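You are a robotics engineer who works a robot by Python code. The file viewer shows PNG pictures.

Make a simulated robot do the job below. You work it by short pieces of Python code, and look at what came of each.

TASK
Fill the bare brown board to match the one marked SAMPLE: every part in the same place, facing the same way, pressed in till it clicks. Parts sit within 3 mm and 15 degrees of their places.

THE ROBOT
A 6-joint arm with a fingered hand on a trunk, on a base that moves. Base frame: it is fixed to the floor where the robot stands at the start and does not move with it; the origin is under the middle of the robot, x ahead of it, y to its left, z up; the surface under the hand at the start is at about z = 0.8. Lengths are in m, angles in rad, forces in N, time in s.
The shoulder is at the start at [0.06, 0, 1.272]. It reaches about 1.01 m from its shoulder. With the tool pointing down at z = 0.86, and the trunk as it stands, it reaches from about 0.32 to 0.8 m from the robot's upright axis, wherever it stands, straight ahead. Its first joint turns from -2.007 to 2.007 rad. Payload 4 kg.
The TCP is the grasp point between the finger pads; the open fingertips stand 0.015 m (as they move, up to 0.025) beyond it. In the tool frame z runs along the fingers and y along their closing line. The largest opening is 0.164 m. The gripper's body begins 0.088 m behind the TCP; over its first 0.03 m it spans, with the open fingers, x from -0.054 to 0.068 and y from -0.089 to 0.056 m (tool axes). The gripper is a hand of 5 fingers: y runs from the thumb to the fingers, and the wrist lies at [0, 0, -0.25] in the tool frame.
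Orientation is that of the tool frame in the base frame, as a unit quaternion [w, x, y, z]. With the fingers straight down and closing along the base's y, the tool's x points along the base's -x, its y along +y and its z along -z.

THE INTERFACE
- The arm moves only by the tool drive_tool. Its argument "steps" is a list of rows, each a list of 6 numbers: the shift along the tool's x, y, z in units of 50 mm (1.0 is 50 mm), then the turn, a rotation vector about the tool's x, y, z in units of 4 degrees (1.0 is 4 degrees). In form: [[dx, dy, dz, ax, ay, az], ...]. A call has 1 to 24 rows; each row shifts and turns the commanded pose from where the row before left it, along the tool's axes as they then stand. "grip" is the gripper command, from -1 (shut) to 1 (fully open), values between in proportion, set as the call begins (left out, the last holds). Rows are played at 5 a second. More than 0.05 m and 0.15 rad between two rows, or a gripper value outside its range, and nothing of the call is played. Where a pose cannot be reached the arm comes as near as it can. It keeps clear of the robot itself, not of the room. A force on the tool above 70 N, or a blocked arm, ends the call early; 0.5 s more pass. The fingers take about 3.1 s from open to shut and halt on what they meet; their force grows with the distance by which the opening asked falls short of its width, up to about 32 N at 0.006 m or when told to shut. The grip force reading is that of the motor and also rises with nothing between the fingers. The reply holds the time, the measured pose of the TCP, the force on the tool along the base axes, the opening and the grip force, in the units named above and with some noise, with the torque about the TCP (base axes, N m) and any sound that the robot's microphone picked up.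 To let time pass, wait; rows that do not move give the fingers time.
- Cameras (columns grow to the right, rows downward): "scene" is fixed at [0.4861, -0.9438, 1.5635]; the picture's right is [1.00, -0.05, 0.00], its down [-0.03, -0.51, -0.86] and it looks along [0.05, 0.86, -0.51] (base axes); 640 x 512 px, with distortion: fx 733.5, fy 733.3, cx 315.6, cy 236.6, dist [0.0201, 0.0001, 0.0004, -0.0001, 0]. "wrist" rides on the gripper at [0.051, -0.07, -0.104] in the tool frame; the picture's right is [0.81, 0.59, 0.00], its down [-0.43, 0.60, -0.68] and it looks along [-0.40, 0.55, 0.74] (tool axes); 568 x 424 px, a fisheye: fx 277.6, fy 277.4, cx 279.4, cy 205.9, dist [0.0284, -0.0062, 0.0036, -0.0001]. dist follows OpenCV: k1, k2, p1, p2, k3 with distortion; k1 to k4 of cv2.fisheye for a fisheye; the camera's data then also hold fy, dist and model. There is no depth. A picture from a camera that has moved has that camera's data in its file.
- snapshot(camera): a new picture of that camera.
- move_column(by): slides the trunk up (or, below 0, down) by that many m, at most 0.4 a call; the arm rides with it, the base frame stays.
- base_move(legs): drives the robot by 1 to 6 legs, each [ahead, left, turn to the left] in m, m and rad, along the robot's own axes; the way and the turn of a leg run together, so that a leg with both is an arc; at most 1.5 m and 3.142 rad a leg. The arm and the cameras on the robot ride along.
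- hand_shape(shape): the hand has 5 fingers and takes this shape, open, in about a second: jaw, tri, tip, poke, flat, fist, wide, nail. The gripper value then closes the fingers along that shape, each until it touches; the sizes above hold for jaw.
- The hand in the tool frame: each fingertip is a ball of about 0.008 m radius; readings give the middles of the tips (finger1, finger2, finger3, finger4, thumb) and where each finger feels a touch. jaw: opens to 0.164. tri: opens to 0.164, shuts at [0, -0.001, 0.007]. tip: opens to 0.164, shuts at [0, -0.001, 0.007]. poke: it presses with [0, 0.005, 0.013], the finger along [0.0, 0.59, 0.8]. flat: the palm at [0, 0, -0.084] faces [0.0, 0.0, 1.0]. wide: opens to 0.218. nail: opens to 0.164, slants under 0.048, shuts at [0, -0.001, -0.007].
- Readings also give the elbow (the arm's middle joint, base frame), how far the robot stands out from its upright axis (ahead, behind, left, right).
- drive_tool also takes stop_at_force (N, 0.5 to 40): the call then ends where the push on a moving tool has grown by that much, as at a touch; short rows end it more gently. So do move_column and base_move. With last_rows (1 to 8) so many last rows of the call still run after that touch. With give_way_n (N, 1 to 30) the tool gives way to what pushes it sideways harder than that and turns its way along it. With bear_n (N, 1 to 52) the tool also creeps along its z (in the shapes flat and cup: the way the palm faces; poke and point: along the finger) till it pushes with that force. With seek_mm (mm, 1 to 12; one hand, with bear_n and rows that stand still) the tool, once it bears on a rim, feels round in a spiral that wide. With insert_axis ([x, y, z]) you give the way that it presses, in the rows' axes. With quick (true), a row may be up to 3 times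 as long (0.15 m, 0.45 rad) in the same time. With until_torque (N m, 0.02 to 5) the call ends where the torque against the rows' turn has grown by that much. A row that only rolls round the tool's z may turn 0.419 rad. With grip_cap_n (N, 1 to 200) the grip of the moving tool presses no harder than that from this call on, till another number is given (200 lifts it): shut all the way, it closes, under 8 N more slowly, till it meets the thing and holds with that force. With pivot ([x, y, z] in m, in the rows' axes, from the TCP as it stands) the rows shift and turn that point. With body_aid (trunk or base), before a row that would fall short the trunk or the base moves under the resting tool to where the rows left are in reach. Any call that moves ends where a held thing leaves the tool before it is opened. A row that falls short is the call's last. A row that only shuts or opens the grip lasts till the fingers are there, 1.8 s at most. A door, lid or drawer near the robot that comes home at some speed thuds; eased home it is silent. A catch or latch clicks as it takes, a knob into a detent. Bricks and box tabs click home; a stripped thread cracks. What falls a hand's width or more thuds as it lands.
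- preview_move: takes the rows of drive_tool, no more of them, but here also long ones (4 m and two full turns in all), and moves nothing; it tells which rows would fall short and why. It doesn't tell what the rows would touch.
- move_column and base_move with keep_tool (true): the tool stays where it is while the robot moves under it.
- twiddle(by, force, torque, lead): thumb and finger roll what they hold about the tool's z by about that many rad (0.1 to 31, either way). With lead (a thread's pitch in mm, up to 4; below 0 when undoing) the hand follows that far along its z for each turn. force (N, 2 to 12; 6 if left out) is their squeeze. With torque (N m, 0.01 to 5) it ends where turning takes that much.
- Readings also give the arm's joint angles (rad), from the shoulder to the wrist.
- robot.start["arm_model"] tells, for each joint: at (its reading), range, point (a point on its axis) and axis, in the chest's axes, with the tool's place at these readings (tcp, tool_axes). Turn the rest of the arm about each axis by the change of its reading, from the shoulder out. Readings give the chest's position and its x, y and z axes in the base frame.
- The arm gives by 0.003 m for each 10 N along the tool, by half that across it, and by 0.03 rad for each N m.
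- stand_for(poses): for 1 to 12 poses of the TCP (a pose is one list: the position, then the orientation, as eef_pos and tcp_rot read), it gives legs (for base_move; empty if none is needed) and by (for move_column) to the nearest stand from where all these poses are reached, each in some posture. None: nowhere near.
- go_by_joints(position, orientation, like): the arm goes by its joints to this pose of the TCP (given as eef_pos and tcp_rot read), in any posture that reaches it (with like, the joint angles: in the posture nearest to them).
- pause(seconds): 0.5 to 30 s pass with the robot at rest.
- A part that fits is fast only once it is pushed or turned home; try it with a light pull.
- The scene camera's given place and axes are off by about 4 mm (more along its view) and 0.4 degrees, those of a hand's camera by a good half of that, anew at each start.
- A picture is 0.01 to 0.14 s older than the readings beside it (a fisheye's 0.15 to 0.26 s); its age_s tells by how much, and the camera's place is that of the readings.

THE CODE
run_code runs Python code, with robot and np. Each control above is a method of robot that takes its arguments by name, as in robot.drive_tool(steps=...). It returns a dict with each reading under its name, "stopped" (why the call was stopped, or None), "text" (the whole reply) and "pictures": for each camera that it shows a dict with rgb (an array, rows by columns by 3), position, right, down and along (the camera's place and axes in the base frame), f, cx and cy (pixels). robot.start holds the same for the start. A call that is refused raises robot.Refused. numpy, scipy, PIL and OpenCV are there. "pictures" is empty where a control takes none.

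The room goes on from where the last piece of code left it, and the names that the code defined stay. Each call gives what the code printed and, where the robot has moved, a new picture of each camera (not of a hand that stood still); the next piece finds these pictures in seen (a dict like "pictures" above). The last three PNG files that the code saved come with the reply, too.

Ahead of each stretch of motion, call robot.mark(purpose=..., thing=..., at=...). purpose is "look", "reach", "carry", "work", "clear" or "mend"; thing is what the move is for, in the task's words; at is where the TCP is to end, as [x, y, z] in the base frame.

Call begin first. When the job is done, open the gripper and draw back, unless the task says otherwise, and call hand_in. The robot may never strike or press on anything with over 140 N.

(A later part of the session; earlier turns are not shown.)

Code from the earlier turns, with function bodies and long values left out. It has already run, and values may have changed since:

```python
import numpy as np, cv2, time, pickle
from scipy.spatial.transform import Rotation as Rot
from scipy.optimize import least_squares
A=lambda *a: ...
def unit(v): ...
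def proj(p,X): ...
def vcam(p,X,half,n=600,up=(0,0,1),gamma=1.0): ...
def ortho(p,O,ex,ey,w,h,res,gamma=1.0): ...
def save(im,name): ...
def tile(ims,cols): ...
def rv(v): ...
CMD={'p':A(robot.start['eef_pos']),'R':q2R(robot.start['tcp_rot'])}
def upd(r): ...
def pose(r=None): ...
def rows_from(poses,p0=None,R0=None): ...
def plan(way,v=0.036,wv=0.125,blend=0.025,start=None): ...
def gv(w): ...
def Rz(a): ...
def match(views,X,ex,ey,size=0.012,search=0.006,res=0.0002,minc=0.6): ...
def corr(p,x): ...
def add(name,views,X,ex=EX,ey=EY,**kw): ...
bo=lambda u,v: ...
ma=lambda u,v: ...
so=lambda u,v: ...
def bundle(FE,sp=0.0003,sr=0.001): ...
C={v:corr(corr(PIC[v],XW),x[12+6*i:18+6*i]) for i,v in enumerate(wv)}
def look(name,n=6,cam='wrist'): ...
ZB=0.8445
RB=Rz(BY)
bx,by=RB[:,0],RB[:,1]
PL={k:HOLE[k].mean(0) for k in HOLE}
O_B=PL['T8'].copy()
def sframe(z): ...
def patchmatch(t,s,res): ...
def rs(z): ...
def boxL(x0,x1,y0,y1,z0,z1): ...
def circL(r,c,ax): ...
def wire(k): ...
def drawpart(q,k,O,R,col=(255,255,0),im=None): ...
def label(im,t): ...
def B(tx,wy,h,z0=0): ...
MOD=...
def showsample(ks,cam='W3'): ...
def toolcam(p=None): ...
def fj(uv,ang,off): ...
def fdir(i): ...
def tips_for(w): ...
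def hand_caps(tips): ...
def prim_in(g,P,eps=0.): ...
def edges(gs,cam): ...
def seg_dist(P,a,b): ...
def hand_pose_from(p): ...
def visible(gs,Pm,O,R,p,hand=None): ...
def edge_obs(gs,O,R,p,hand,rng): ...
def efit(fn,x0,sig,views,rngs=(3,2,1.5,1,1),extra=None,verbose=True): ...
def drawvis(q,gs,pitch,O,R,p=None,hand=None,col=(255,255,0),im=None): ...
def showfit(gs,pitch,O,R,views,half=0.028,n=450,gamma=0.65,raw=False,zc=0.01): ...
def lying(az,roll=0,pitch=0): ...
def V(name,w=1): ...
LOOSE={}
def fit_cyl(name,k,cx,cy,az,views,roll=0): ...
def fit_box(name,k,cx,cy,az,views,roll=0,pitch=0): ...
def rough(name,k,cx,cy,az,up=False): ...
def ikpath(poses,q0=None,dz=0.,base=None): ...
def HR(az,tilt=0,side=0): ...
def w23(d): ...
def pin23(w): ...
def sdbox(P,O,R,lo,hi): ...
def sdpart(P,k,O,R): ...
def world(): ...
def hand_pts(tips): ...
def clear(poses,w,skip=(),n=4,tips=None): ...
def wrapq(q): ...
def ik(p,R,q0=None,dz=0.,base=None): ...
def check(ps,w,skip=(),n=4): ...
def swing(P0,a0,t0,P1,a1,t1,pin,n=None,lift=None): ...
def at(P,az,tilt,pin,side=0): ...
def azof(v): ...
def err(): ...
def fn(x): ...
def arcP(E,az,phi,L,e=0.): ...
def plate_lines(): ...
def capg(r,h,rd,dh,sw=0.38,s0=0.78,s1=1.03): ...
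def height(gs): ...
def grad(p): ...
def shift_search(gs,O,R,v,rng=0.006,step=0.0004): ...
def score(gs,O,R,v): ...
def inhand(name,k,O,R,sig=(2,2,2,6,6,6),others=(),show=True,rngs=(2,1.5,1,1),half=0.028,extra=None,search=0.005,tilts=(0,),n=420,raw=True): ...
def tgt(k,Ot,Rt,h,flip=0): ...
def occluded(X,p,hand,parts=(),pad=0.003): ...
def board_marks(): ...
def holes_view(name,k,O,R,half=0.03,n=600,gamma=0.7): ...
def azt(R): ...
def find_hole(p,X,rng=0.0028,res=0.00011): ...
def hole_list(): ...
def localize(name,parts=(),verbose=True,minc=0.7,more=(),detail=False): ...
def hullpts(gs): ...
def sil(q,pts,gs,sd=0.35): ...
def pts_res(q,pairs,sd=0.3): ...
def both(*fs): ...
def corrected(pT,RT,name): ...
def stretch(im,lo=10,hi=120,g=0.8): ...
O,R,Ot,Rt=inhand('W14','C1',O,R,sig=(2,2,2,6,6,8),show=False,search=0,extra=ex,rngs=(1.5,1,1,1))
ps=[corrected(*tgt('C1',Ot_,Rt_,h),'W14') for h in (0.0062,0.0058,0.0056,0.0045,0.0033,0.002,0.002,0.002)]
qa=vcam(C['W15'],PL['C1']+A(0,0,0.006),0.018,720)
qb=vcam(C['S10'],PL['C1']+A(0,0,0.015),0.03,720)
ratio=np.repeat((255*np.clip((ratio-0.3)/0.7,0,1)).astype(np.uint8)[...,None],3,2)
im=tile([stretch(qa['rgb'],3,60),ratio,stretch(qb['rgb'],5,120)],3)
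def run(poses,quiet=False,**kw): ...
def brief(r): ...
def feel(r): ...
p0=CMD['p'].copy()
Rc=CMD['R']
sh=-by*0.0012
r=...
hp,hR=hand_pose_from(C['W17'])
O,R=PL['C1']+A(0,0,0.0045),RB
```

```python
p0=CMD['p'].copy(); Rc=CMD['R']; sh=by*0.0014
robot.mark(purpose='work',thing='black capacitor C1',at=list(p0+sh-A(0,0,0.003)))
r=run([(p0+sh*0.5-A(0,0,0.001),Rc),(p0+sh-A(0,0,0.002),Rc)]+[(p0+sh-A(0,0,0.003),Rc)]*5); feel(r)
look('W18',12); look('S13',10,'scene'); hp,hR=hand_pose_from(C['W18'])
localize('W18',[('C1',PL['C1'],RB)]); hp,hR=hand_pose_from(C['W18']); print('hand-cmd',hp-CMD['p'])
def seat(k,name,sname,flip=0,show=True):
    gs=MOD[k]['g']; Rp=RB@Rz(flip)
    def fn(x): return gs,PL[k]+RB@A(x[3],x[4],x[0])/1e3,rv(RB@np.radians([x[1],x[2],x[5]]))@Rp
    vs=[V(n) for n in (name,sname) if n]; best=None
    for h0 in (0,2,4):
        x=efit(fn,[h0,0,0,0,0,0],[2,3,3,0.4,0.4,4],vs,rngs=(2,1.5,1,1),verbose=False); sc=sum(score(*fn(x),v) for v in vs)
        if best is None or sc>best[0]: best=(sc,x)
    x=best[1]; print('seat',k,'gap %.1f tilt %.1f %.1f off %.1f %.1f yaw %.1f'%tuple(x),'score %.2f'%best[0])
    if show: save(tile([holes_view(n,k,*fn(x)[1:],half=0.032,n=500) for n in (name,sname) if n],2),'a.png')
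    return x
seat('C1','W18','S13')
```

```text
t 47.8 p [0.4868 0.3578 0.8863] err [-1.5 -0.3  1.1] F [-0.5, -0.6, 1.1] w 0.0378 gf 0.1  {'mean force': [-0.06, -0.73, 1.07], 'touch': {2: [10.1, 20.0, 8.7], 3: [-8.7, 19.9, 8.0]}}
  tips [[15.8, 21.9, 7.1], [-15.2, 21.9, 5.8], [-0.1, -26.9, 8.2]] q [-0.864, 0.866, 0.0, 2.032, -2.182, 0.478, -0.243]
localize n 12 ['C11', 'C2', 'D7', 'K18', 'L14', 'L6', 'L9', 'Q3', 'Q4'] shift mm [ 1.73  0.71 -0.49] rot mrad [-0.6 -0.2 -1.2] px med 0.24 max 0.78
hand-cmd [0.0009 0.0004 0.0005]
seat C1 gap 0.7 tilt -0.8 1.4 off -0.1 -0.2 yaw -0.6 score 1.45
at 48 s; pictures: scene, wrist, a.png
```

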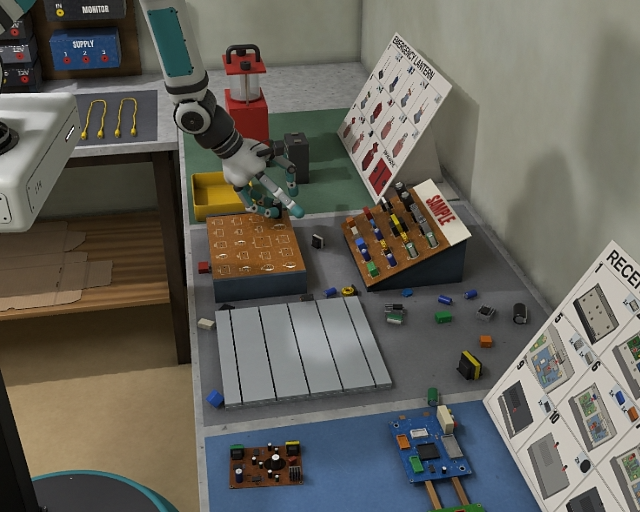

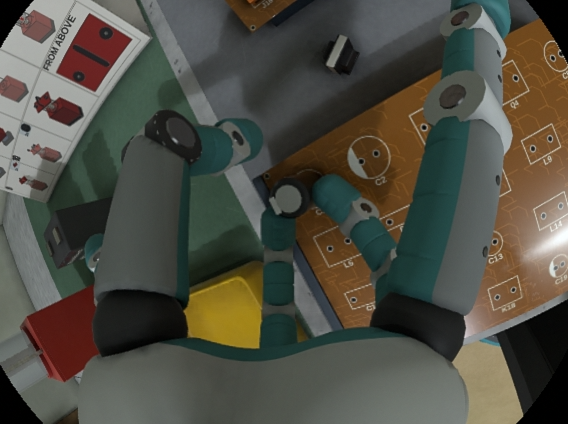

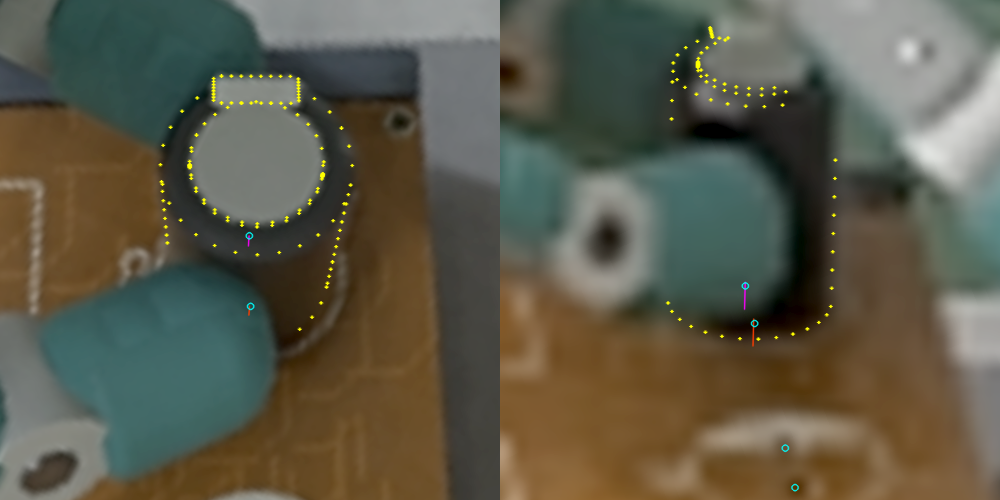

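```python
p0=CMD['p'].copy(); Rc=CMD['R']; yt=Rc[:,1]
r=run([(p0+yt*0.0005*i,Rc) for i in (1,2,3,4,4,4)],grip=gv(0.028),grip_cap_n=15); feel(r)
p0=CMD['p'].copy()
r=run([(p0-A(0,0,d),Rc) for d in (0.001,0.002,0.003,0.003,0.003,0.003)],stop_at_force=14); feel(r); print(r['text'][:200])
look('W19',10); look('S14',8,'scene'); localize('W19',[('C1',PL['C1'],RB)]); x=seat('C1','W19','S14')
```

```text
t 49.9 p [0.4859 0.3581 0.8835] err [-0.8  0.1 -0.5] F [-0.1, -0.2, 0.3] w 0.0312 gf 14.9  {'mean force': [0.14, -0.07, -0.04], 'touch': {2: [9.9, 12.2, 8.9], 3: [-10.4, 11.6, 7.9], 5: [-0.3, -7.6, 4.7]}}
  tips [[14.5, 11.8, 4.0], [-15.5, 13.5, 3.9], [0.8, -12.4, 0.9]] q [-0.867, 0.871, 0.0, 2.032, -2.189, 0.482, -0.234]
t 51.3 p [0.488  0.3576 0.8817] err [ 1.3 -0.4  0.7] F [-0.3, -0.2, 2.9] w 0.0313 gf 15.2  {'mean force': [-0.75, 0.22, 2.16], 'touch': {2: [10.1, 12.0, 9.7], 3: [-10.7, 12.1, 8.8], 5: [0.1, -8.3, 5.0]}}
  tips [[14.5, 11.8, 4.0], [-15.5, 13.5, 3.9], [0.8, -12.4, 0.9]] q [-0.866, 0.878, 0.0, 2.03, -2.197, 0.483, -0.225]
t: 51.3
eef_pos: [0.488, 0.3576, 0.8817]
tcp_rot: [-0.254, 0.703, -0.636, 0.192]
wrist_force: [-0.3, -0.2, 2.9]
mean force: [-0.75, 0.22, 2.16]
moment: [0.01, -0.01, 0.0]
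width: 0.0313
grasp_force: 15
localize n 11 ['C11', 'C13', 'C2', 'K18', 'L14', 'L6', 'L9', 'Q4'] shift mm [ 1.97  0.25 -0.21] rot mrad [ 0.  -0.2 -0.7] px med 0.12 max 0.92
seat C1 gap 5.3 tilt 2.2 0.5 off 0.1 -0.1 yaw -1.1 score 0.64
at 51 s; pictures: scene, wrist, a.png
```

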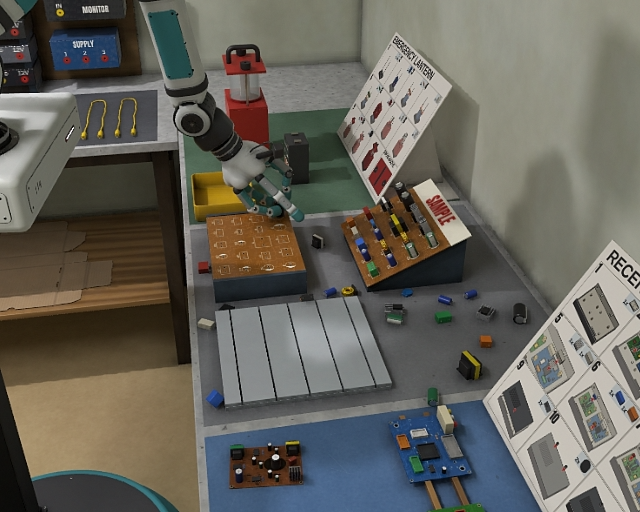

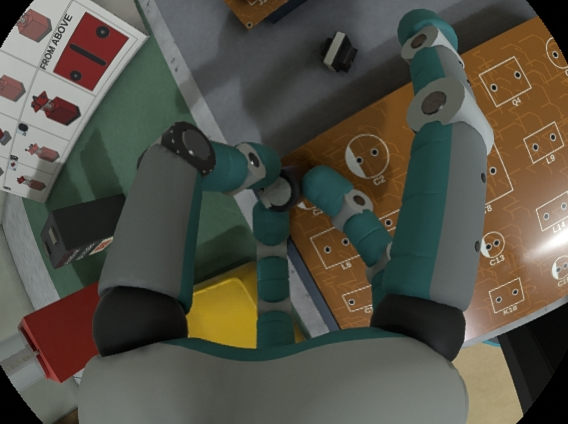

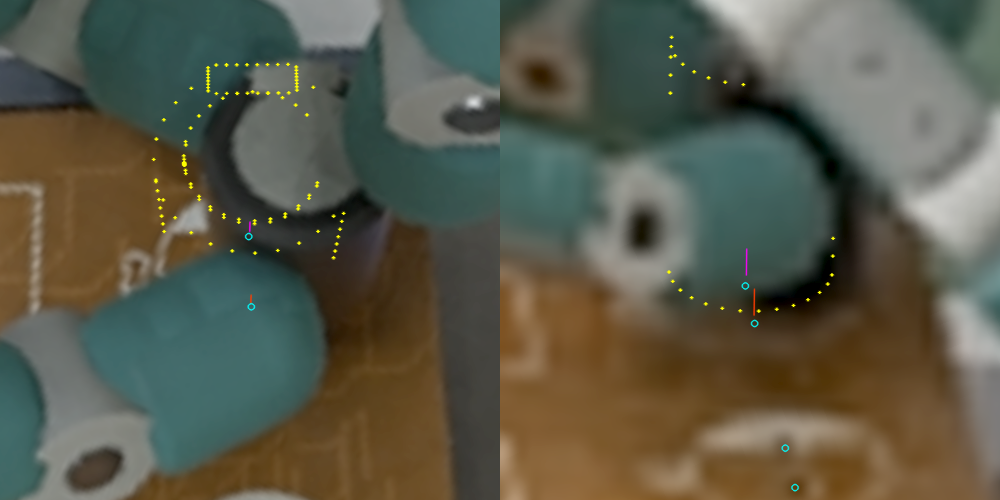

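```python
look('W19',24); localize('W19',[('C1',PL['C1']+bx*0.006,RB)]); look('S14',16,'scene'); hp,hR=hand_pose_from(C['W19'])
O,R,Ot,Rt=inhand('W19','C1',PL['C1']+bx*0.006+A(0,0,0.005),RB,sig=(2,2,2,6,6,6),others=['S14'],show=False,search=0.003,tilts=(-8,0,8))
print('off',RB.T@(O-PL['C1']))
qa=vcam(C['W19'],PL['C1']+A(0.006,0,0.012),0.024,600); qb=vcam(C['S14'],PL['C1']+A(0.006,0,0.02),0.03,600)
gs=MOD['C1']['g']
save(tile([stretch(qa['rgb'],3,90),stretch(qb['rgb'],5,140),drawvis(qa,gs,10,O,R,C['W19'],V('W19')[1],im=stretch(qa['rgb'],3,90)),drawvis(qb,gs,10,O,R,C['S14'],V('S14')[1],im=stretch(qb['rgb'],5,140))],2),'a.png')
```

```text
localize n 11 ['C11', 'C13', 'C2', 'K18', 'L14', 'L6', 'L9', 'Q4'] shift mm [ 1.97  0.25 -0.21] rot mrad [ 0.  -0.2 -0.7] px med 0.12 max 0.92
 score 0.62 base [0.4869 0.3564 0.8493] axis [0.0037 0.0577 0.9983] yaz 98.7 | tool: base [ 3.3 20.4 24.6] axis [-0.109  -0.6053 -0.7885]
off [ 0.0052 -0.0023  0.0048]
at 51 s; pictures: a.png
```

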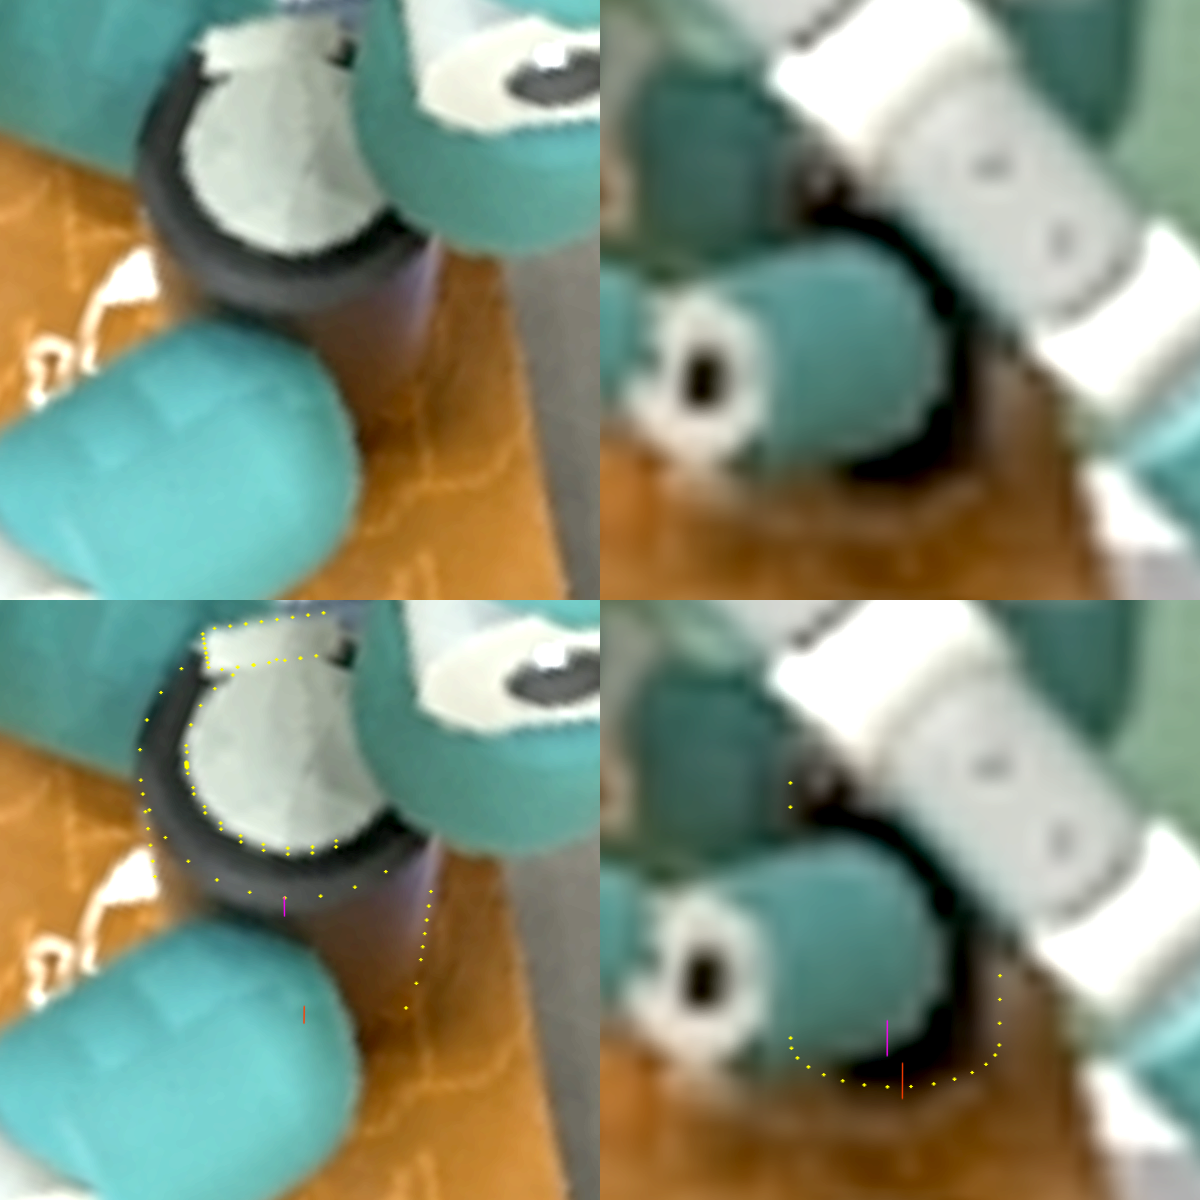

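```python
p0=CMD['p'].copy(); Rc=CMD['R']; sh=-bx*0.0051+by*0.0007
robot.mark(purpose='mend',thing='black capacitor C1',at=list(p0+sh-A(0,0,0.004)))
r=run([(p0+A(0,0,0.0025),Rc),(p0+A(0,0,0.003)+sh*0.6,Rc),(p0+A(0,0,0.0025)+sh,Rc),(p0+A(0,0,0.001)+sh,Rc)])
ax=[float(a) for a in Rc.T@A(0,0,-1)]
r=run([(CMD['p'],Rc)]*6,bear_n=12,seek_mm=3,insert_axis=ax); feel(r); print(r['text'])
look('W20',10); look('S15',8,'scene'); localize('W20',[('C1',PL['C1'],RB)]); x=seat('C1','W20','S15')
```

```text
t 52.6 p [0.4813 0.3563 0.8827] err [-0.2 -1.8  0.7] F [-0.2, 0.3, -0.5] w 0.0312 gf 14.3  {'touch': {2: [10.4, 12.6, 10.2], 3: [-10.1, 11.8, 8.9], 5: [-0.3, -8.8, 5.5]}}
t 63.5 p [0.4791 0.3563 0.8785] err [0. 0. 0.] F [-0.1, 0.4, 0.4] w 0.0269 gf 0.0 STOP stopped in row 6: the held thing left the tool; the commanded pose is now the measured one {'mean force': [0.13, 0.79, 5.19], 'the tool went since the first touch': [-0.0019, -0.0003, -0.003]}
  tips [[12.9, 18.4, 7.8], [-13.1, 16.7, 6.8], [-0.1, -23.2, 7.0]] q [-0.88, 0.883, 0.0, 2.039, -2.203, 0.494, -0.204]
t: 63.5
eef_pos: [0.4791, 0.3563, 0.8785]
tcp_rot: [-0.252, 0.703, -0.637, 0.191]
wrist_force: [-0.1, 0.4, 0.4]
mean force: [0.13, 0.79, 5.19]
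moment: [0.02, 0.0, 0.02]
width: 0.0269
grasp_force: 0.0
shape: tip
fingertips: [[0.1117, -0.036, -0.0096], [0.0129, 0.0184, 0.0078], [-0.0131, 0.0167, 0.0068], [-0.1108, -0.036, -0.0094], [-0.0001, -0.0232, 0.007]]
joint angles: [-0.88, 0.883, 0.0, 2.039, -2.203, 0.494, -0.204]
elbow: [0.2519, 0.2285, 1.4633]
joints allow a turn about the tool's z of: [3.142, -2.793]
the tool went since the first touch: [-0.0019, -0.0003, -0.003]
trunk travel left (down, up): [-0.8, 0.19]
robot x, y, heading: [0.0, 0.0025, -0.002]
stands out: [0.528, 0.308, 0.481, 0.308]
chest position: [-0.0005, 0.0029, 1.2712]
chest axes: [[1.0, 0.0, -0.001], [0.0, 1.0, -0.0024], [0.001, 0.0024, 1.0]]
stopped in row 6: the held thing left the tool; the commanded pose is now the measured one
localize n 12 ['C11', 'C13', 'C2', 'D7', 'K18', 'L14', 'L6', 'L9', 'Q3', 'Q4'] shift mm [ 1.22 -0.33  0.01] rot mrad [0.9 0.1 0.1] px med 0.21 max 0.80
seat C1 gap 0.9 tilt 1.2 1.7 off 0.0 0.0 yaw 2.2 score 0.78
at 64 s; pictures: scene, wrist, a.png
```

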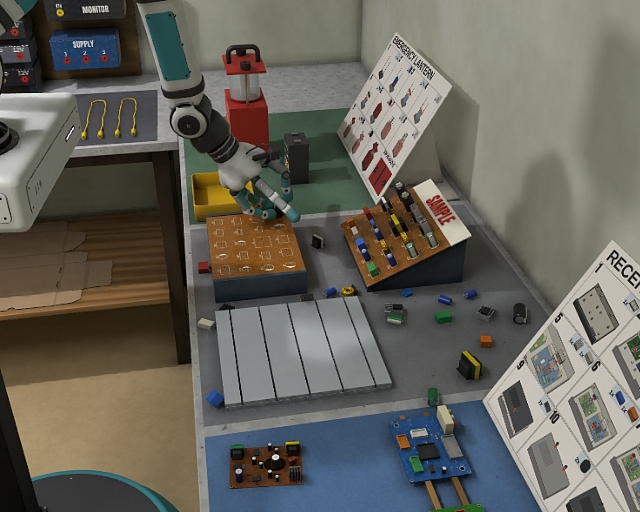

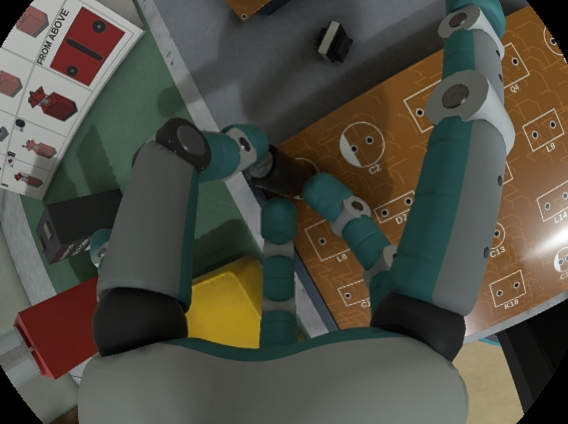

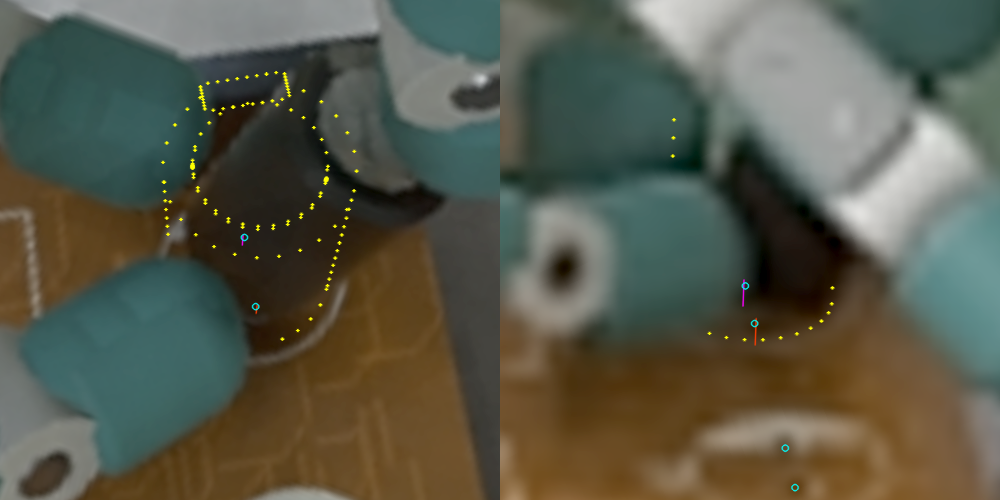

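```python
look('W20',20); localize('W20',[('C1',PL['C1'],RB)]); look('S15',12,'scene')
R1=rv(by*np.radians(24))@RB
O,R,Ot,Rt=inhand('W20','C1',PL['C1']+bx*0.001+A(0,0,0.004),R1,sig=(2,2,1,6,6,10),others=['S15'],show=False,search=0.004,tilts=(-8,0,8))
print('off',RB.T@(O-PL['C1']))
qa=vcam(C['W20'],PL['C1']+A(0.008,0,0.015),0.028,600); qb=vcam(C['S15'],PL['C1']+A(0.008,0,0.02),0.035,600)
save(tile([drawvis(qa,gs,10,O,R,C['W20'],V('W20')[1],im=stretch(qa['rgb'],3,90)),drawvis(qb,gs,10,O,R,C['S15'],V('S15')[1],im=stretch(qb['rgb'],5,140))],2),'a.png')
```

```text
localize n 12 ['C11', 'C13', 'C2', 'D7', 'K18', 'L14', 'L6', 'L9', 'Q3', 'Q4'] shift mm [ 1.23 -0.33  0.02] rot mrad [0.9 0.1 0.1] px med 0.21 max 0.81
 score 0.59 base [0.4805 0.3596 0.8495] axis [0.4433 0.0407 0.8954] yaz 97.0 | tool: base [ 0.3 17.3 22.2] axis [-0.0363 -0.8923 -0.4498]
off [-0.0008  0.0015  0.005 ]
at 64 s; pictures: a.png
```

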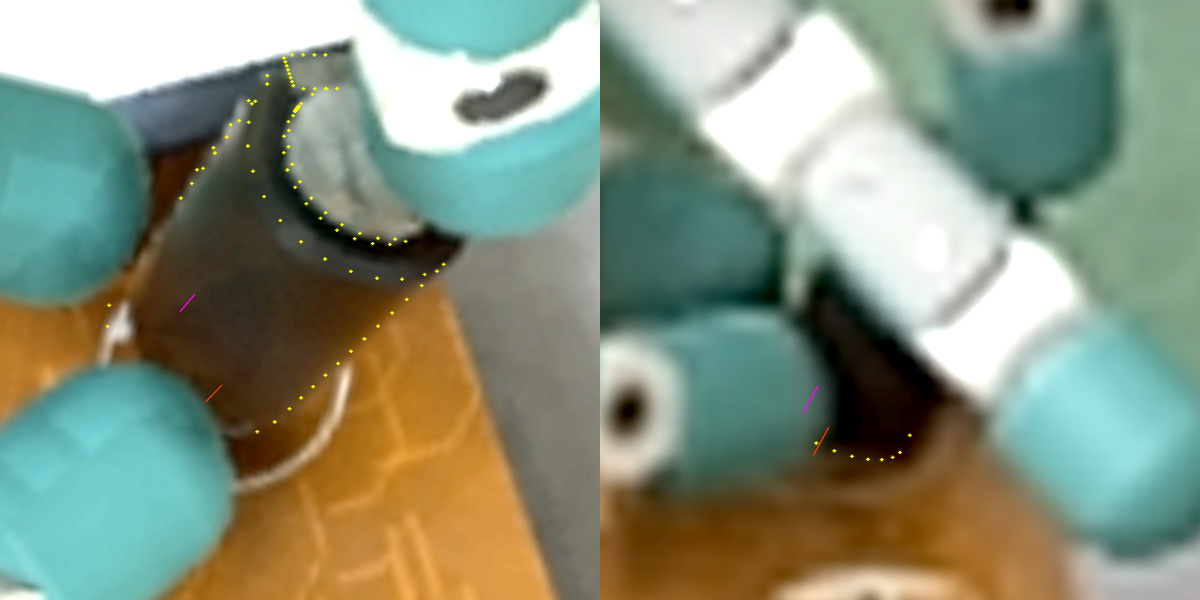

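```python
PINL=5.
LOOSE['blk1']=dict(k='C1',O=O,R=R)
pin3=A(0,0,0.007)
Rg=np.stack([np.cross(-R[:,0],-R[:,2]),-R[:,0],-R[:,2]],1); print(azt(Rg),np.linalg.det(Rg))
off=hand_pose_from(C['W20'])[0]-CMD['p']; print(off)
Pg=O+R[:,2]*0.0265-A(0.001,0.0005,0.0)
p0,Rc=CMD['p'],CMD['R']
way=[(p0+A(0,0,0.022),Rc),(Pg+R[:,2]*0.028-Rg@pin3,Rg),(Pg+R[:,2]*0.004-Rg@pin3,Rg)]
ps=plan(way,v=0.025,wv=0.12,blend=0.012); check(ps,0.036)
print(clear(ps[2:],0.036))
q=None
for p_,R_ in ps: q,e,m=ik(p_,R_,q); print(np.round(q[4:],2),end='')
```

```text
(-172.9901925697247, -26.421953999644792) 0.9999999999999996
[ 0.002   0.0022 -0.0009]
13 rows; q [-0.59  1.21  0.    1.13  0.23  1.22 -2.8 ] err 0.0002 worst (np.float64(0.18), 11, array([-0.59,  1.2 ,  0.  ,  1.13,  0.23,  1.24, -2.8 ]))
  clear [(6.6, 'blk1', 'th.0', 12), (15.1, 'board', 'th.0', 12), (48.8, 'L6', 'f1.0', 12), (56.5, 'bin', 'f3.2', 0)]
[(6.6, 'blk1', 'th.0', 10), (15.1, 'board', 'th.0', 10), (48.8, 'L6', 'f1.0', 10), (58.3, 'table', 'th.0', 10)]
[-2.18  0.48 -0.24][-2.08  0.4  -0.36][-1.76  0.27 -0.71][-1.1   0.21 -1.41][-0.44  0.27 -2.1 ][-0.12  0.4  -2.44][ 0.03  0.55 -2.6 ][ 0.11  0.71 -2.69][ 0.16  0.88 -2.74][ 0.19  1.04 -2.78][ 0.22  1.22 -2.79][ 0.23  1.24 -2.8 ][ 0.23  1.22 -2.8 ]
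at 64 s; pictures: none, as the robot has not moved
```

```python
robot.mark(purpose='mend',thing='black capacitor C1',at=list(ps[-1][0]))
r=run(ps,grip=gv(0.036)); feel(r)
look('W21',12); look('S16',8,'scene'); localize('W21',[('C1',O,R)]); hp,hR=hand_pose_from(C['W21']); print('hand-cmd',hp-CMD['p'])
O,R,Ot,Rt=inhand('W21','C1',O,R,sig=(2,2,1,4,4,6),others=['S16'],search=0.003)
```

```text
t 67.0 p [0.4964 0.3589 0.8842] err [ 0.3 -1.7  1.1] F [0.2, -0.1, -0.2] w 0.0363 gf 0.0  {}
  tips [[16.3, 21.3, 7.2], [-16.2, 20.9, 5.9], [-0.2, -26.1, 7.5]] q [-0.593, 1.192, 0.0, 1.161, 0.23, 1.204, -2.805]
localize n 7 ['C10', 'C2', 'D7', 'Q3', 'T8'] shift mm [2.66 0.   1.29] rot mrad [-0.6  0.8 -0.3] px med 0.29 max 0.47
hand-cmd [0.0027 0.0011 0.0004]
fit [ 0.69 -0.02 -0.62 -1.53 -5.16 -0.07] sd [0.19 0.09 0.13 0.34 0.44 0.95] n [144, 147]
 score 0.79 base [0.4833 0.3609 0.8481] axis [0.3583 0.0567 0.9319] yaz 97.6 | tool: base [-0.6 -1.8 38.7] axis [-0.027   0.0878 -0.9957]
at 67 s; pictures: scene, wrist, a.png
```

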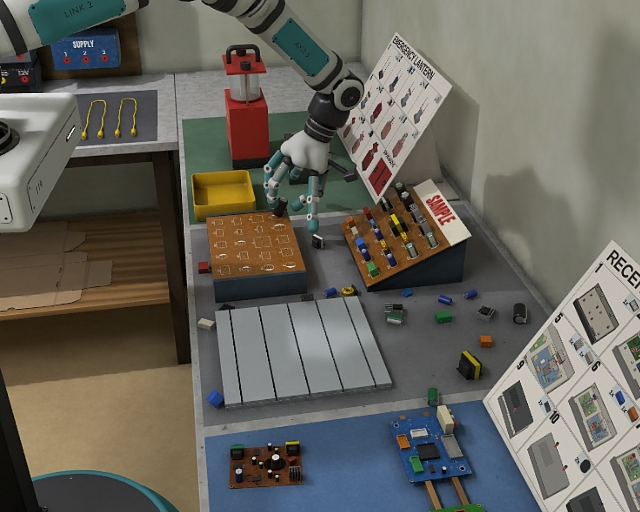

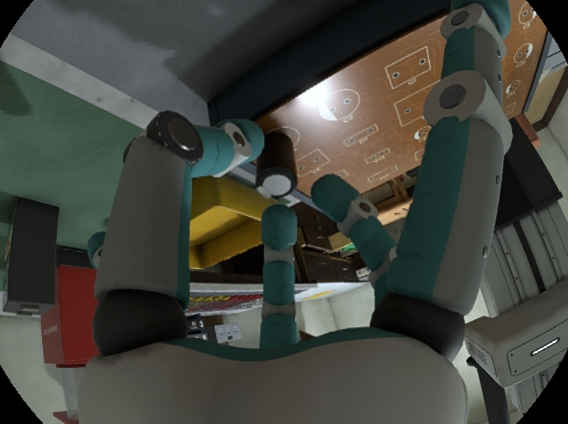

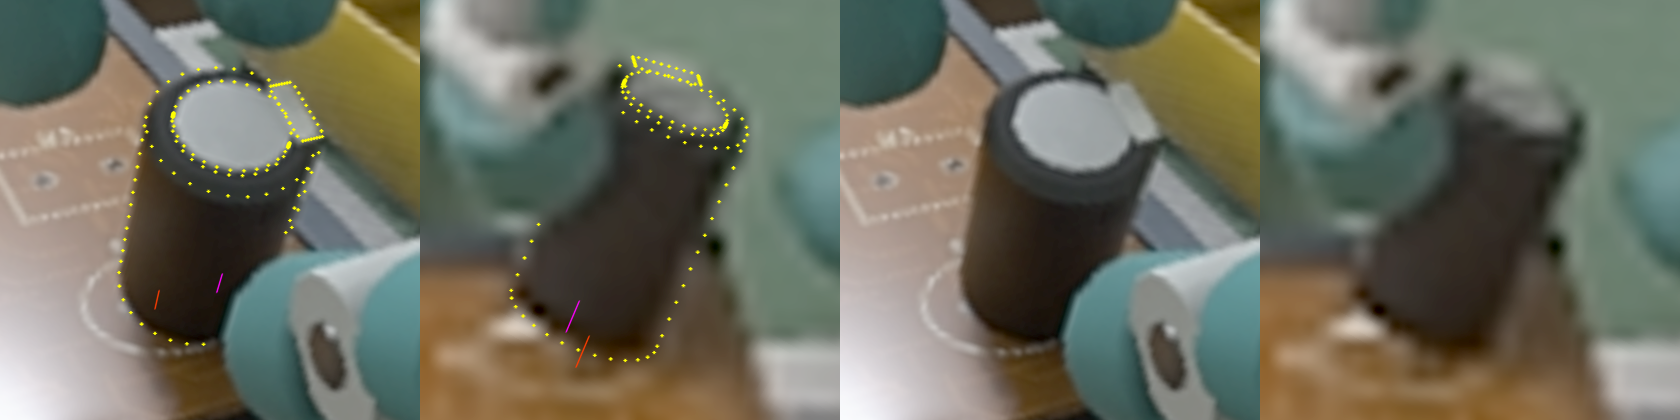

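```python
MOD['C1']['g']=capg(10.2,33.3,7.3,0.9,0.46,0.70,1.03); O=O+R[:,2]*0.0009
yv=unit(-R[:,0]); Rg=np.stack([np.cross(yv,-R[:,2]),yv,-R[:,2]],1)
pC,RC=corrected(O+R[:,2]*0.026-Rg@pin3,Rg,'W21')
r=run(plan([(pC,RC)],v=0.004,wv=0.06))
r=run([(CMD['p'],CMD['R'])],grip=-1,grip_cap_n=20); feel(r)
LOOSE.pop('blk1')
look('W22',8); hp,hR=hand_pose_from(C['W22'])
O,R,Ot,Rt=inhand('W22','C1',hp+hR@A(0,0,0.033),hR@Rg.T@R,sig=(2,2,1.5,4,4,6),search=0.003)
```

```text
t 68.4 p [0.4929 0.3619 0.8787] err [ 0.2  0.1 -0.5] F [-0.8, 0.0, -0.4] w 0.0363 gf 0.1  {}
t 69.7 p [0.4929 0.362  0.8786] err [ 0.2  0.2 -0.6] F [-0.2, -0.1, -0.5] w 0.0168 gf 14.2  {'mean force': [-0.07, -0.07, 0.54], 'touch': {2: [6.2, 8.8, 5.9], 3: [-6.3, 9.4, 6.6], 5: [0.0, -9.7, 5.8]}}
  tips [[9.0, 12.4, 6.7], [-9.7, 13.3, 5.5], [-0.6, -14.8, 5.9]] q [-0.623, 1.141, 0.0, 1.25, 0.185, 1.094, -2.765]
fit [ 0.74 -0.31 -0.2  -2.73 -2.87 -0.7 ] sd [0.75 0.23 0.57 0.51 0.68 1.27] n [86]
 score 0.77 base [0.4821 0.3605 0.8488] axis [0.307  0.1016 0.9463] yaz 97.8 | tool: base [ 1.  -0.3 32.1] axis [-0.0478  0.0499 -0.9977]
at 70 s; pictures: scene, wrist, a.png
```

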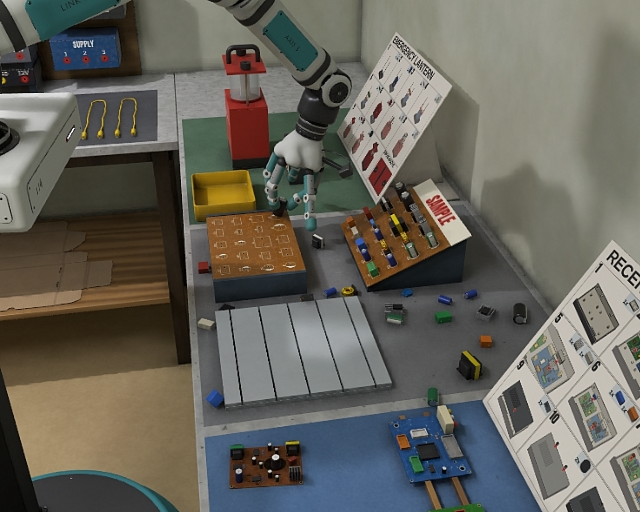

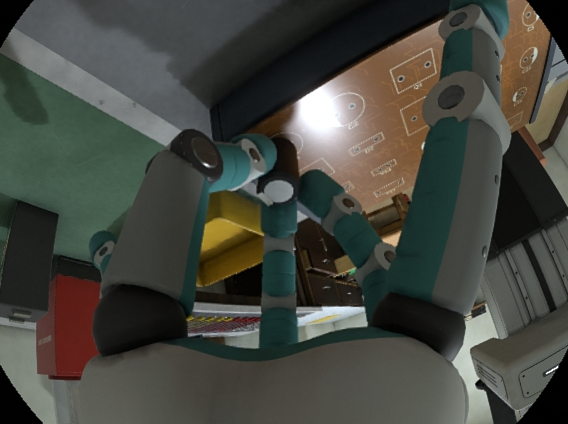

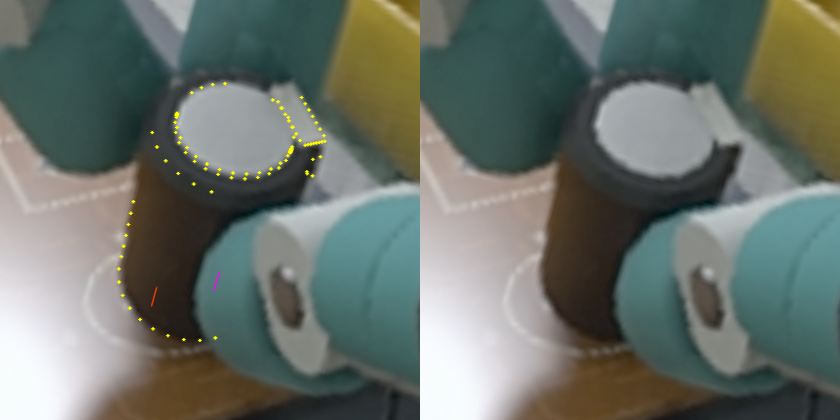

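```python
def hover_measure(k,Ot,Rt,wn,sn,flip=0,sig=(1,1,1,3,3,4),search=0.002,extra=None,tilts=(0,),half=0.028,use_scene=True):
    look(wn,12); look(sn,8,'scene'); hp,hR=hand_pose_from(C[wn])
    localize(wn,[(k,hp+hR@Ot,hR@Rt)]); hp,hR=hand_pose_from(C[wn]); print('hand-cmd',np.round((hp-CMD['p'])*1e3,1))
    O,R,Ot,Rt=inhand(wn,k,hp+hR@Ot,hR@Rt,sig=sig,others=[sn] if use_scene else [],show=False,search=search,extra=extra,tilts=tilts)
    print('off mm',np.round(RB.T@(O-PL[k])*1e3,1),'pins',np.round(RB.T@(O-R[:,2]*0.005-PL[k])*1e3,1),'rot deg',np.round(np.degrees(Rot.from_matrix(RB.T@R@Rz(flip).T).as_rotvec()),1))
    save(tile([holes_view(n,k,O,R,half=half,n=550) for n in (wn,sn)],2),'a.png')
    return O,R,Ot,Rt
Ot=A(0.0005,0,0.0325)
pT,RT=tgt('C1',Ot,Rt,0.0075); pT=pT-A(0.002,0.001,0)
ps=plan([(CMD['p']+A(-0.002,0,0.004),CMD['R']),(pT,RT)],v=0.008,wv=0.1,blend=0.004); check(ps,0.016)
robot.mark(purpose='carry',thing='black capacitor C1',at=list(pT))
r=run(ps); feel(r)
O,R,Ot,Rt=hover_measure('C1',Ot,Rt,'W23','S17')
```

```text
6 rows; q [-0.67  0.92  0.    1.66  0.12  0.58 -2.71] err 0.0 worst (np.float64(0.24), 0, array([-0.62,  1.14,  0.  ,  1.26,  0.19,  1.09, -2.76]))
  clear [(16.7, 'board', 'th.0', 0), (52.8, 'L6', 'f1.0', 0), (62.2, 'table', 'th.0', 0), (75.1, 'bin', 'f4.0', 4)]
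t 71.2 p [0.4813 0.3567 0.8847] err [0.1 0.4 0.3] F [-0.1, 0.2, -0.8] w 0.0158 gf 14.5  {'touch': {2: [5.6, 9.7, 6.1], 3: [-5.9, 8.9, 6.3], 5: [0.0, -10.3, 6.5]}}
  tips [[9.0, 12.4, 6.7], [-9.7, 13.3, 5.5], [-0.6, -14.8, 5.9]] q [-0.67, 0.915, 0.0, 1.662, 0.124, 0.585, -2.709]
localize n 10 ['C10', 'C15', 'C19', 'C2', 'L14', 'L9', 'Q3', 'Q4'] shift mm [1.63 0.61 0.4 ] rot mrad [-1.   0.2  1.3] px med 0.69 max 1.91
hand-cmd [1.8 2.4 0.9]
fit [ 0.18 -0.22  0.41  0.38  0.74  0.96] sd [0.21 0.13 0.22 0.37 0.53 1.09] n [96, 117]
 score 0.84 base [0.4807 0.3594 0.8536] axis [ 0.0147 -0.0059  1.    ] yaz 97.9 | tool: base [ 0.6  0.6 31.8] axis [-0.0412  0.037  -0.9986]
off mm [-0.6  1.3  9.1] pins [-0.7  1.4  4.1] rot deg [0.4 0.8 1. ]
at 71 s; pictures: scene, wrist, a.png
```

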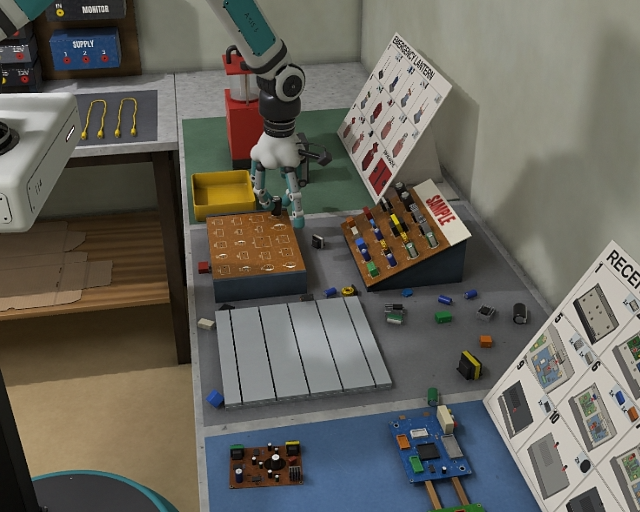

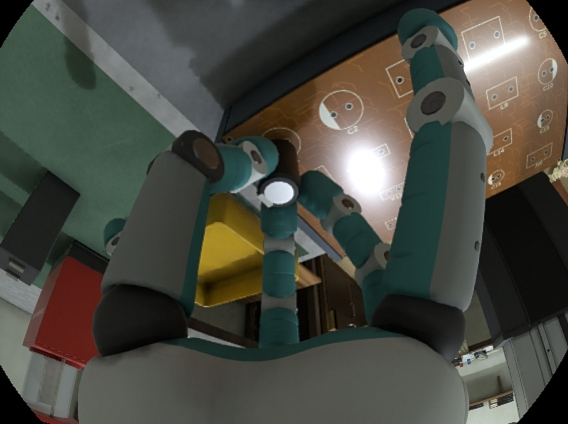

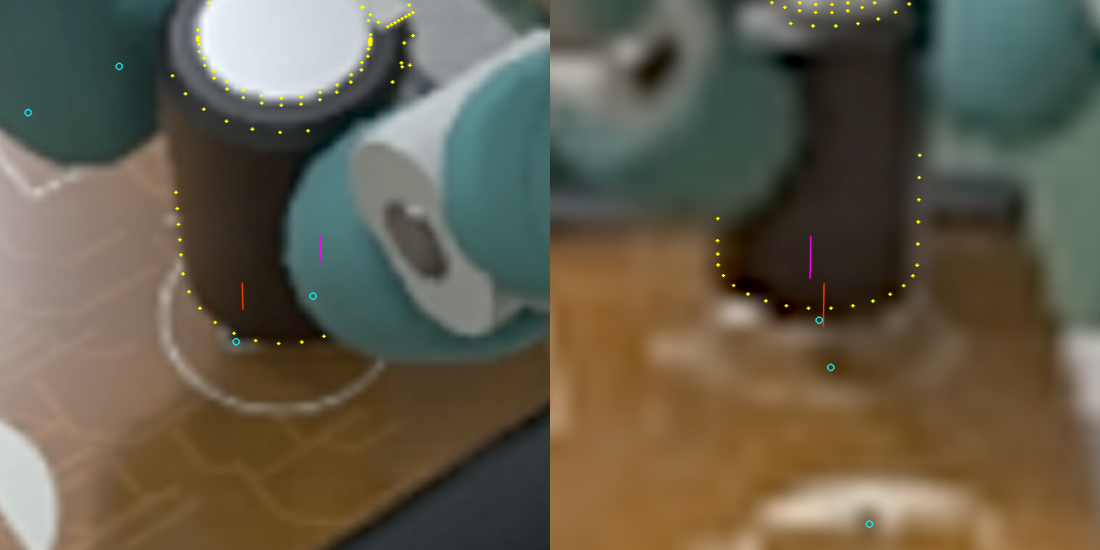

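```python
localize('W23',[('C1',O,R)],detail=True)
save(ortho(C['W23'],(0.46,0.27,ZB),-by,-bx,0.25,0.17,0.00022,0.8),'a.png')
```

```text
localize n 10 ['C10', 'C15', 'C19', 'C2', 'L14', 'L9', 'Q3', 'Q4'] shift mm [1.63 0.61 0.4 ] rot mrad [-1.   0.2  1.3] px med 0.69 max 1.91
   C2 [-0.5   1.02] 0.94
   Q3 [-0.48  0.22] 0.97
   Q4 [-0.4  -0.44] 0.84
   Q4 [-0.41 -0.2 ] 0.84
   L9 [0.06 0.03] 0.92
   L9 [ 0.01 -0.  ] 0.91
   C10 [ 0.08 -0.35] 0.91
   L14 [0.66 0.41] 0.92
   C15 [0.69 0.04] 0.9
   C19 [1.61 0.62] 0.76
at 71 s; pictures: a.png
```

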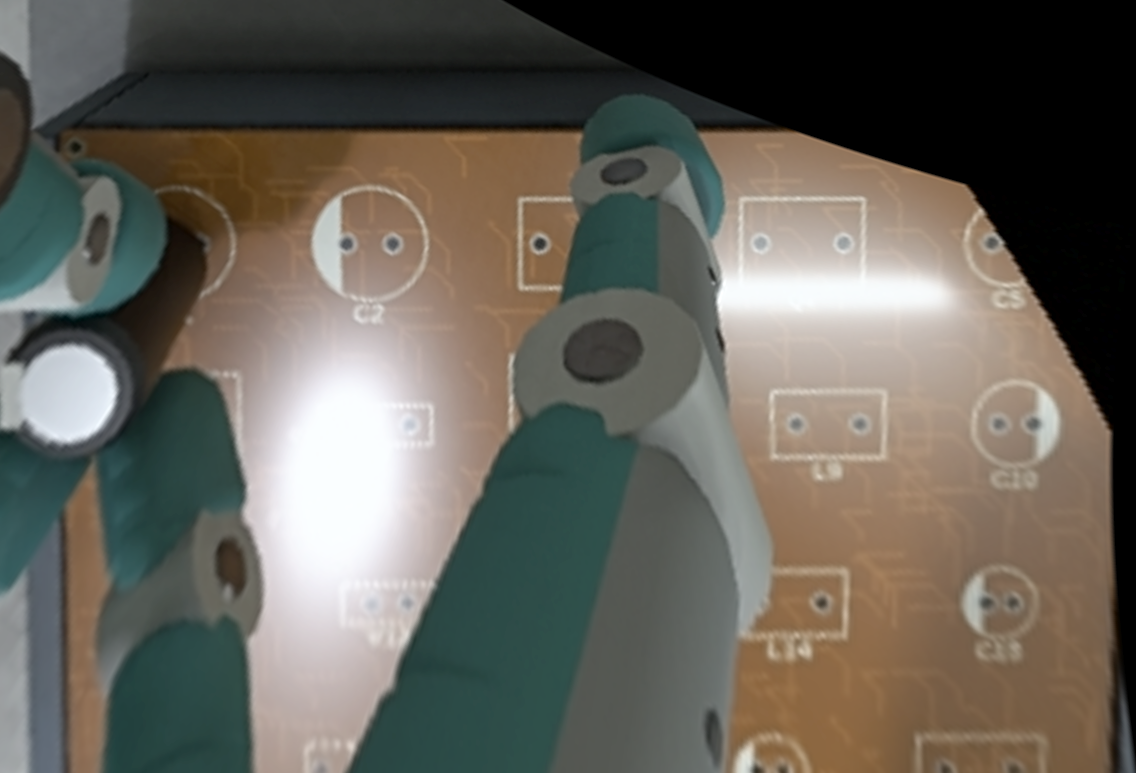

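```python
lib10=open('lib10.py').read()
lib10=lib10.replace("so=least_squares(f,np.zeros(6));","so=least_squares(lambda z:np.r_[(proj(corr(p,z/1e3),Xs)-U).ravel()/0.3,z[:3]/2.,z[3:]/1.5],np.zeros(6)); so=least_squares(f,so.x);")
lib10=lib10.replace("pad=-0.001); obs=[]","pad=-0.004); obs=[]").replace("minc=0.7","minc=0.78").replace("<0.002]","<0.003]")
lib10=lib10.replace("    if detail:","    C[name]['hobs']=[(o[0],np.sign((o[1]-PL[o[0]])@by) if o[0]!='m' else 0,u) for o,u in zip(obs,U)]\n    if detail:")
open('lib10.py','w').write(lib10); exec(lib10)
names=['W2','W13','W14','W17','W19','W20','W23']
for n_ in names: 
    keep=C[n_]; localize(n_,[] if n_=='W2' else [('C1',PL['C1']+A(0,0,0.005),RB)])
ks=list(PL); types={k:[kk for kk in ks if MOD[kk] is MOD[k]][0] for k in ks}; tl=sorted(set(types.values()))
def fmap(z):
    dP=z[:40].reshape(20,2); dp=z[40:40+len(tl)]; r=[dP.ravel()/0.3,dp/0.3]
    for i,n_ in enumerate(names):
        zz=z[40+len(tl)+6*i:46+len(tl)+6*i]; p=corr(C[n_],zz/1e3); ob=C[n_]['hobs']
        X=np.array([PL[k]+RB@A(dP[ks.index(k),0],dP[ks.index(k),1]+s*(MOD[k]['pitch']+dp[tl.index(types[k])])/2,0)/1e3 for k,s,u in ob])
        r+=[(proj(p,X)-np.array([o[2] for o in ob])).ravel()/0.2,zz[:3]/2,zz[3:]/1.5]
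    return np.concatenate(r)
so_=least_squares(fmap,np.zeros(40+len(tl)+6*len(names)),loss='soft_l1')
dP=so_.x[:40].reshape(20,2); print({k:np.round(d,2).tolist() for k,d in zip(ks,dP)}); print({k:round(MOD[k]['pitch']+d,2) for k,d in zip(tl,so_.x[40:])})
for k,d in zip(ks,dP): PL[k]=PL[k]+RB@A(d[0],d[1],0)/1e3
for k,d in zip(tl,so_.x[40:]): MOD[k]['pitch']+=d
MOUNT=[O_B+RB@A(0.0612,0.1137,0),O_B+RB@A(-0.098,-0.1098,0)]
localize('W23',[('C1',O,R)],detail=True); hp,hR=hand_pose_from(C['W23'])
O,R,Ot,Rt=inhand('W23','C1',hp+hR@Ot,hR@Rt,sig=(1,1,1,3,3,4),others=['S17'],show=False,search=0.002)
print('off',RB.T@(O-PL['C1']),np.round((hp-CMD['p'])*1e3,1))
save(tile([holes_view(n_,'C1',O,R,half=0.028,n=500) for n_ in ('W23','S17')],2),'a.png')
```

```text
localize n 14 ['C10', 'C15', 'C19', 'C5', 'J20', 'K18', 'L14', 'L9', 'Q4', 'T8'] shift mm [0.04 0.06 0.15] rot mrad [0.1 0.1 0. ] px med 0.08 max 0.25
localize n 8 ['C2', 'D7', 'L14', 'L9', 'Q3'] shift mm [ 2.19 -0.46 -1.51] rot mrad [-0.1 -0.2 -1.8] px med 0.17 max 0.42
localize n 14 ['C11', 'C2', 'C5', 'D7', 'K18', 'L14', 'L6', 'L9', 'Q3', 'Q4'] shift mm [ 1.8   0.41 -0.75] rot mrad [ 0.3 -0.5 -0.2] px med 0.15 max 0.77
localize n 15 ['C11', 'C13', 'C19', 'C2', 'D7', 'K18', 'L14', 'L6', 'L9', 'Q3', 'Q4'] shift mm [ 2.37  0.04 -1.  ] rot mrad [0.5 0.  0.1] px med 0.18 max 0.91
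localize n 14 ['C11', 'C13', 'C2', 'D7', 'K18', 'L14', 'L6', 'L9', 'Q4', 'T8'] shift mm [ 1.83  0.24 -0.29] rot mrad [-0.  -0.1 -1.4] px med 0.20 max 0.75
localize n 13 ['C11', 'C13', 'C2', 'D7', 'K18', 'L14', 'L6', 'L9', 'Q3', 'Q4'] shift mm [ 1.19 -0.33  0.01] rot mrad [ 0.9  0.1 -0. ] px med 0.21 max 0.78
localize n 10 ['C10', 'C15', 'C2', 'J20', 'L14', 'L9', 'Q3', 'Q4'] shift mm [1.66 0.63 0.4 ] rot mrad [-0.9  0.3  1.5] px med 0.68 max 1.89
{'C1': [0.0, 0.0], 'C2': [-0.07, 0.26], 'Q3': [-0.12, -0.08], 'Q4': [-0.16, -0.04], 'C5': [-0.12, 0.06], 'L6': [0.09, 0.26], 'D7': [0.06, 0.01], 'T8': [0.06, -0.04], 'L9': [-0.02, 0.02], 'C10': [-0.0, -0.01], 'C11': [0.14, 0.05], 'V12': [0.0, -0.0], 'C13': [-0.05, -0.19], 'L14': [-0.06, -0.01], 'C15': [-0.01, 0.01], 'J16': [-0.0, -0.0], 'F17': [0.0, -0.0], 'K18': [0.02, -0.12], 'C19': [0.08, -0.04], 'J20': [0.1, -0.03]}
{'C1': np.float64(9.9), 'C11': np.float64(21.03), 'C13': np.float64(5.6), 'C5': np.float64(7.52), 'D7': np.float64(15.0), 'F17': np.float64(22.5), 'J16': np.float64(7.6), 'J20': np.float64(15.18), 'K18': np.float64(11.98), 'L6': np.float64(13.0), 'L9': np.float64(13.98), 'Q3': np.float64(17.98), 'T8': np.float64(24.02), 'V12': np.float64(8.0)}
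localize n 11 ['C10', 'C15', 'C2', 'J20', 'L14', 'L9', 'Q3', 'Q4', 'm'] shift mm [ 1.38  0.27 -0.78] rot mrad [-0.2  1.3  3.3] px med 0.51 max 1.63
   C2 [-0.18  0.06] 0.94
   Q3 [-0.15 -0.08] 0.97
   Q4 [-0.16 -0.38] 0.83
   Q4 [-0.14 -0.22] 0.85
   L9 [0.4  0.05] 0.92
   L9 [ 0.39 -0.02] 0.91
   C10 [ 0.32 -0.16] 0.91
   L14 [1.29 0.42] 0.92
   C15 [1.13 0.29] 0.89
   J20 [2.23 0.58] 0.83
   m [-0.25  0.46] 0.82
fit [ 0.08 -0.01  0.18 -0.49 -0.76 -1.67] sd [0.22 0.14 0.25 0.38 0.54 1.17] n [103, 83]
 score 0.84 base [0.4807 0.3587 0.8525] axis [0.0008 0.0031 1.0001] yaz 96.2 | tool: base [ 0.7  0.3 31.6] axis [-0.0498  0.0501 -0.9977]
off [-0.0007  0.0006  0.008 ] [ 1.5  1.9 -0.4]
at 71 s; pictures: a.png
```

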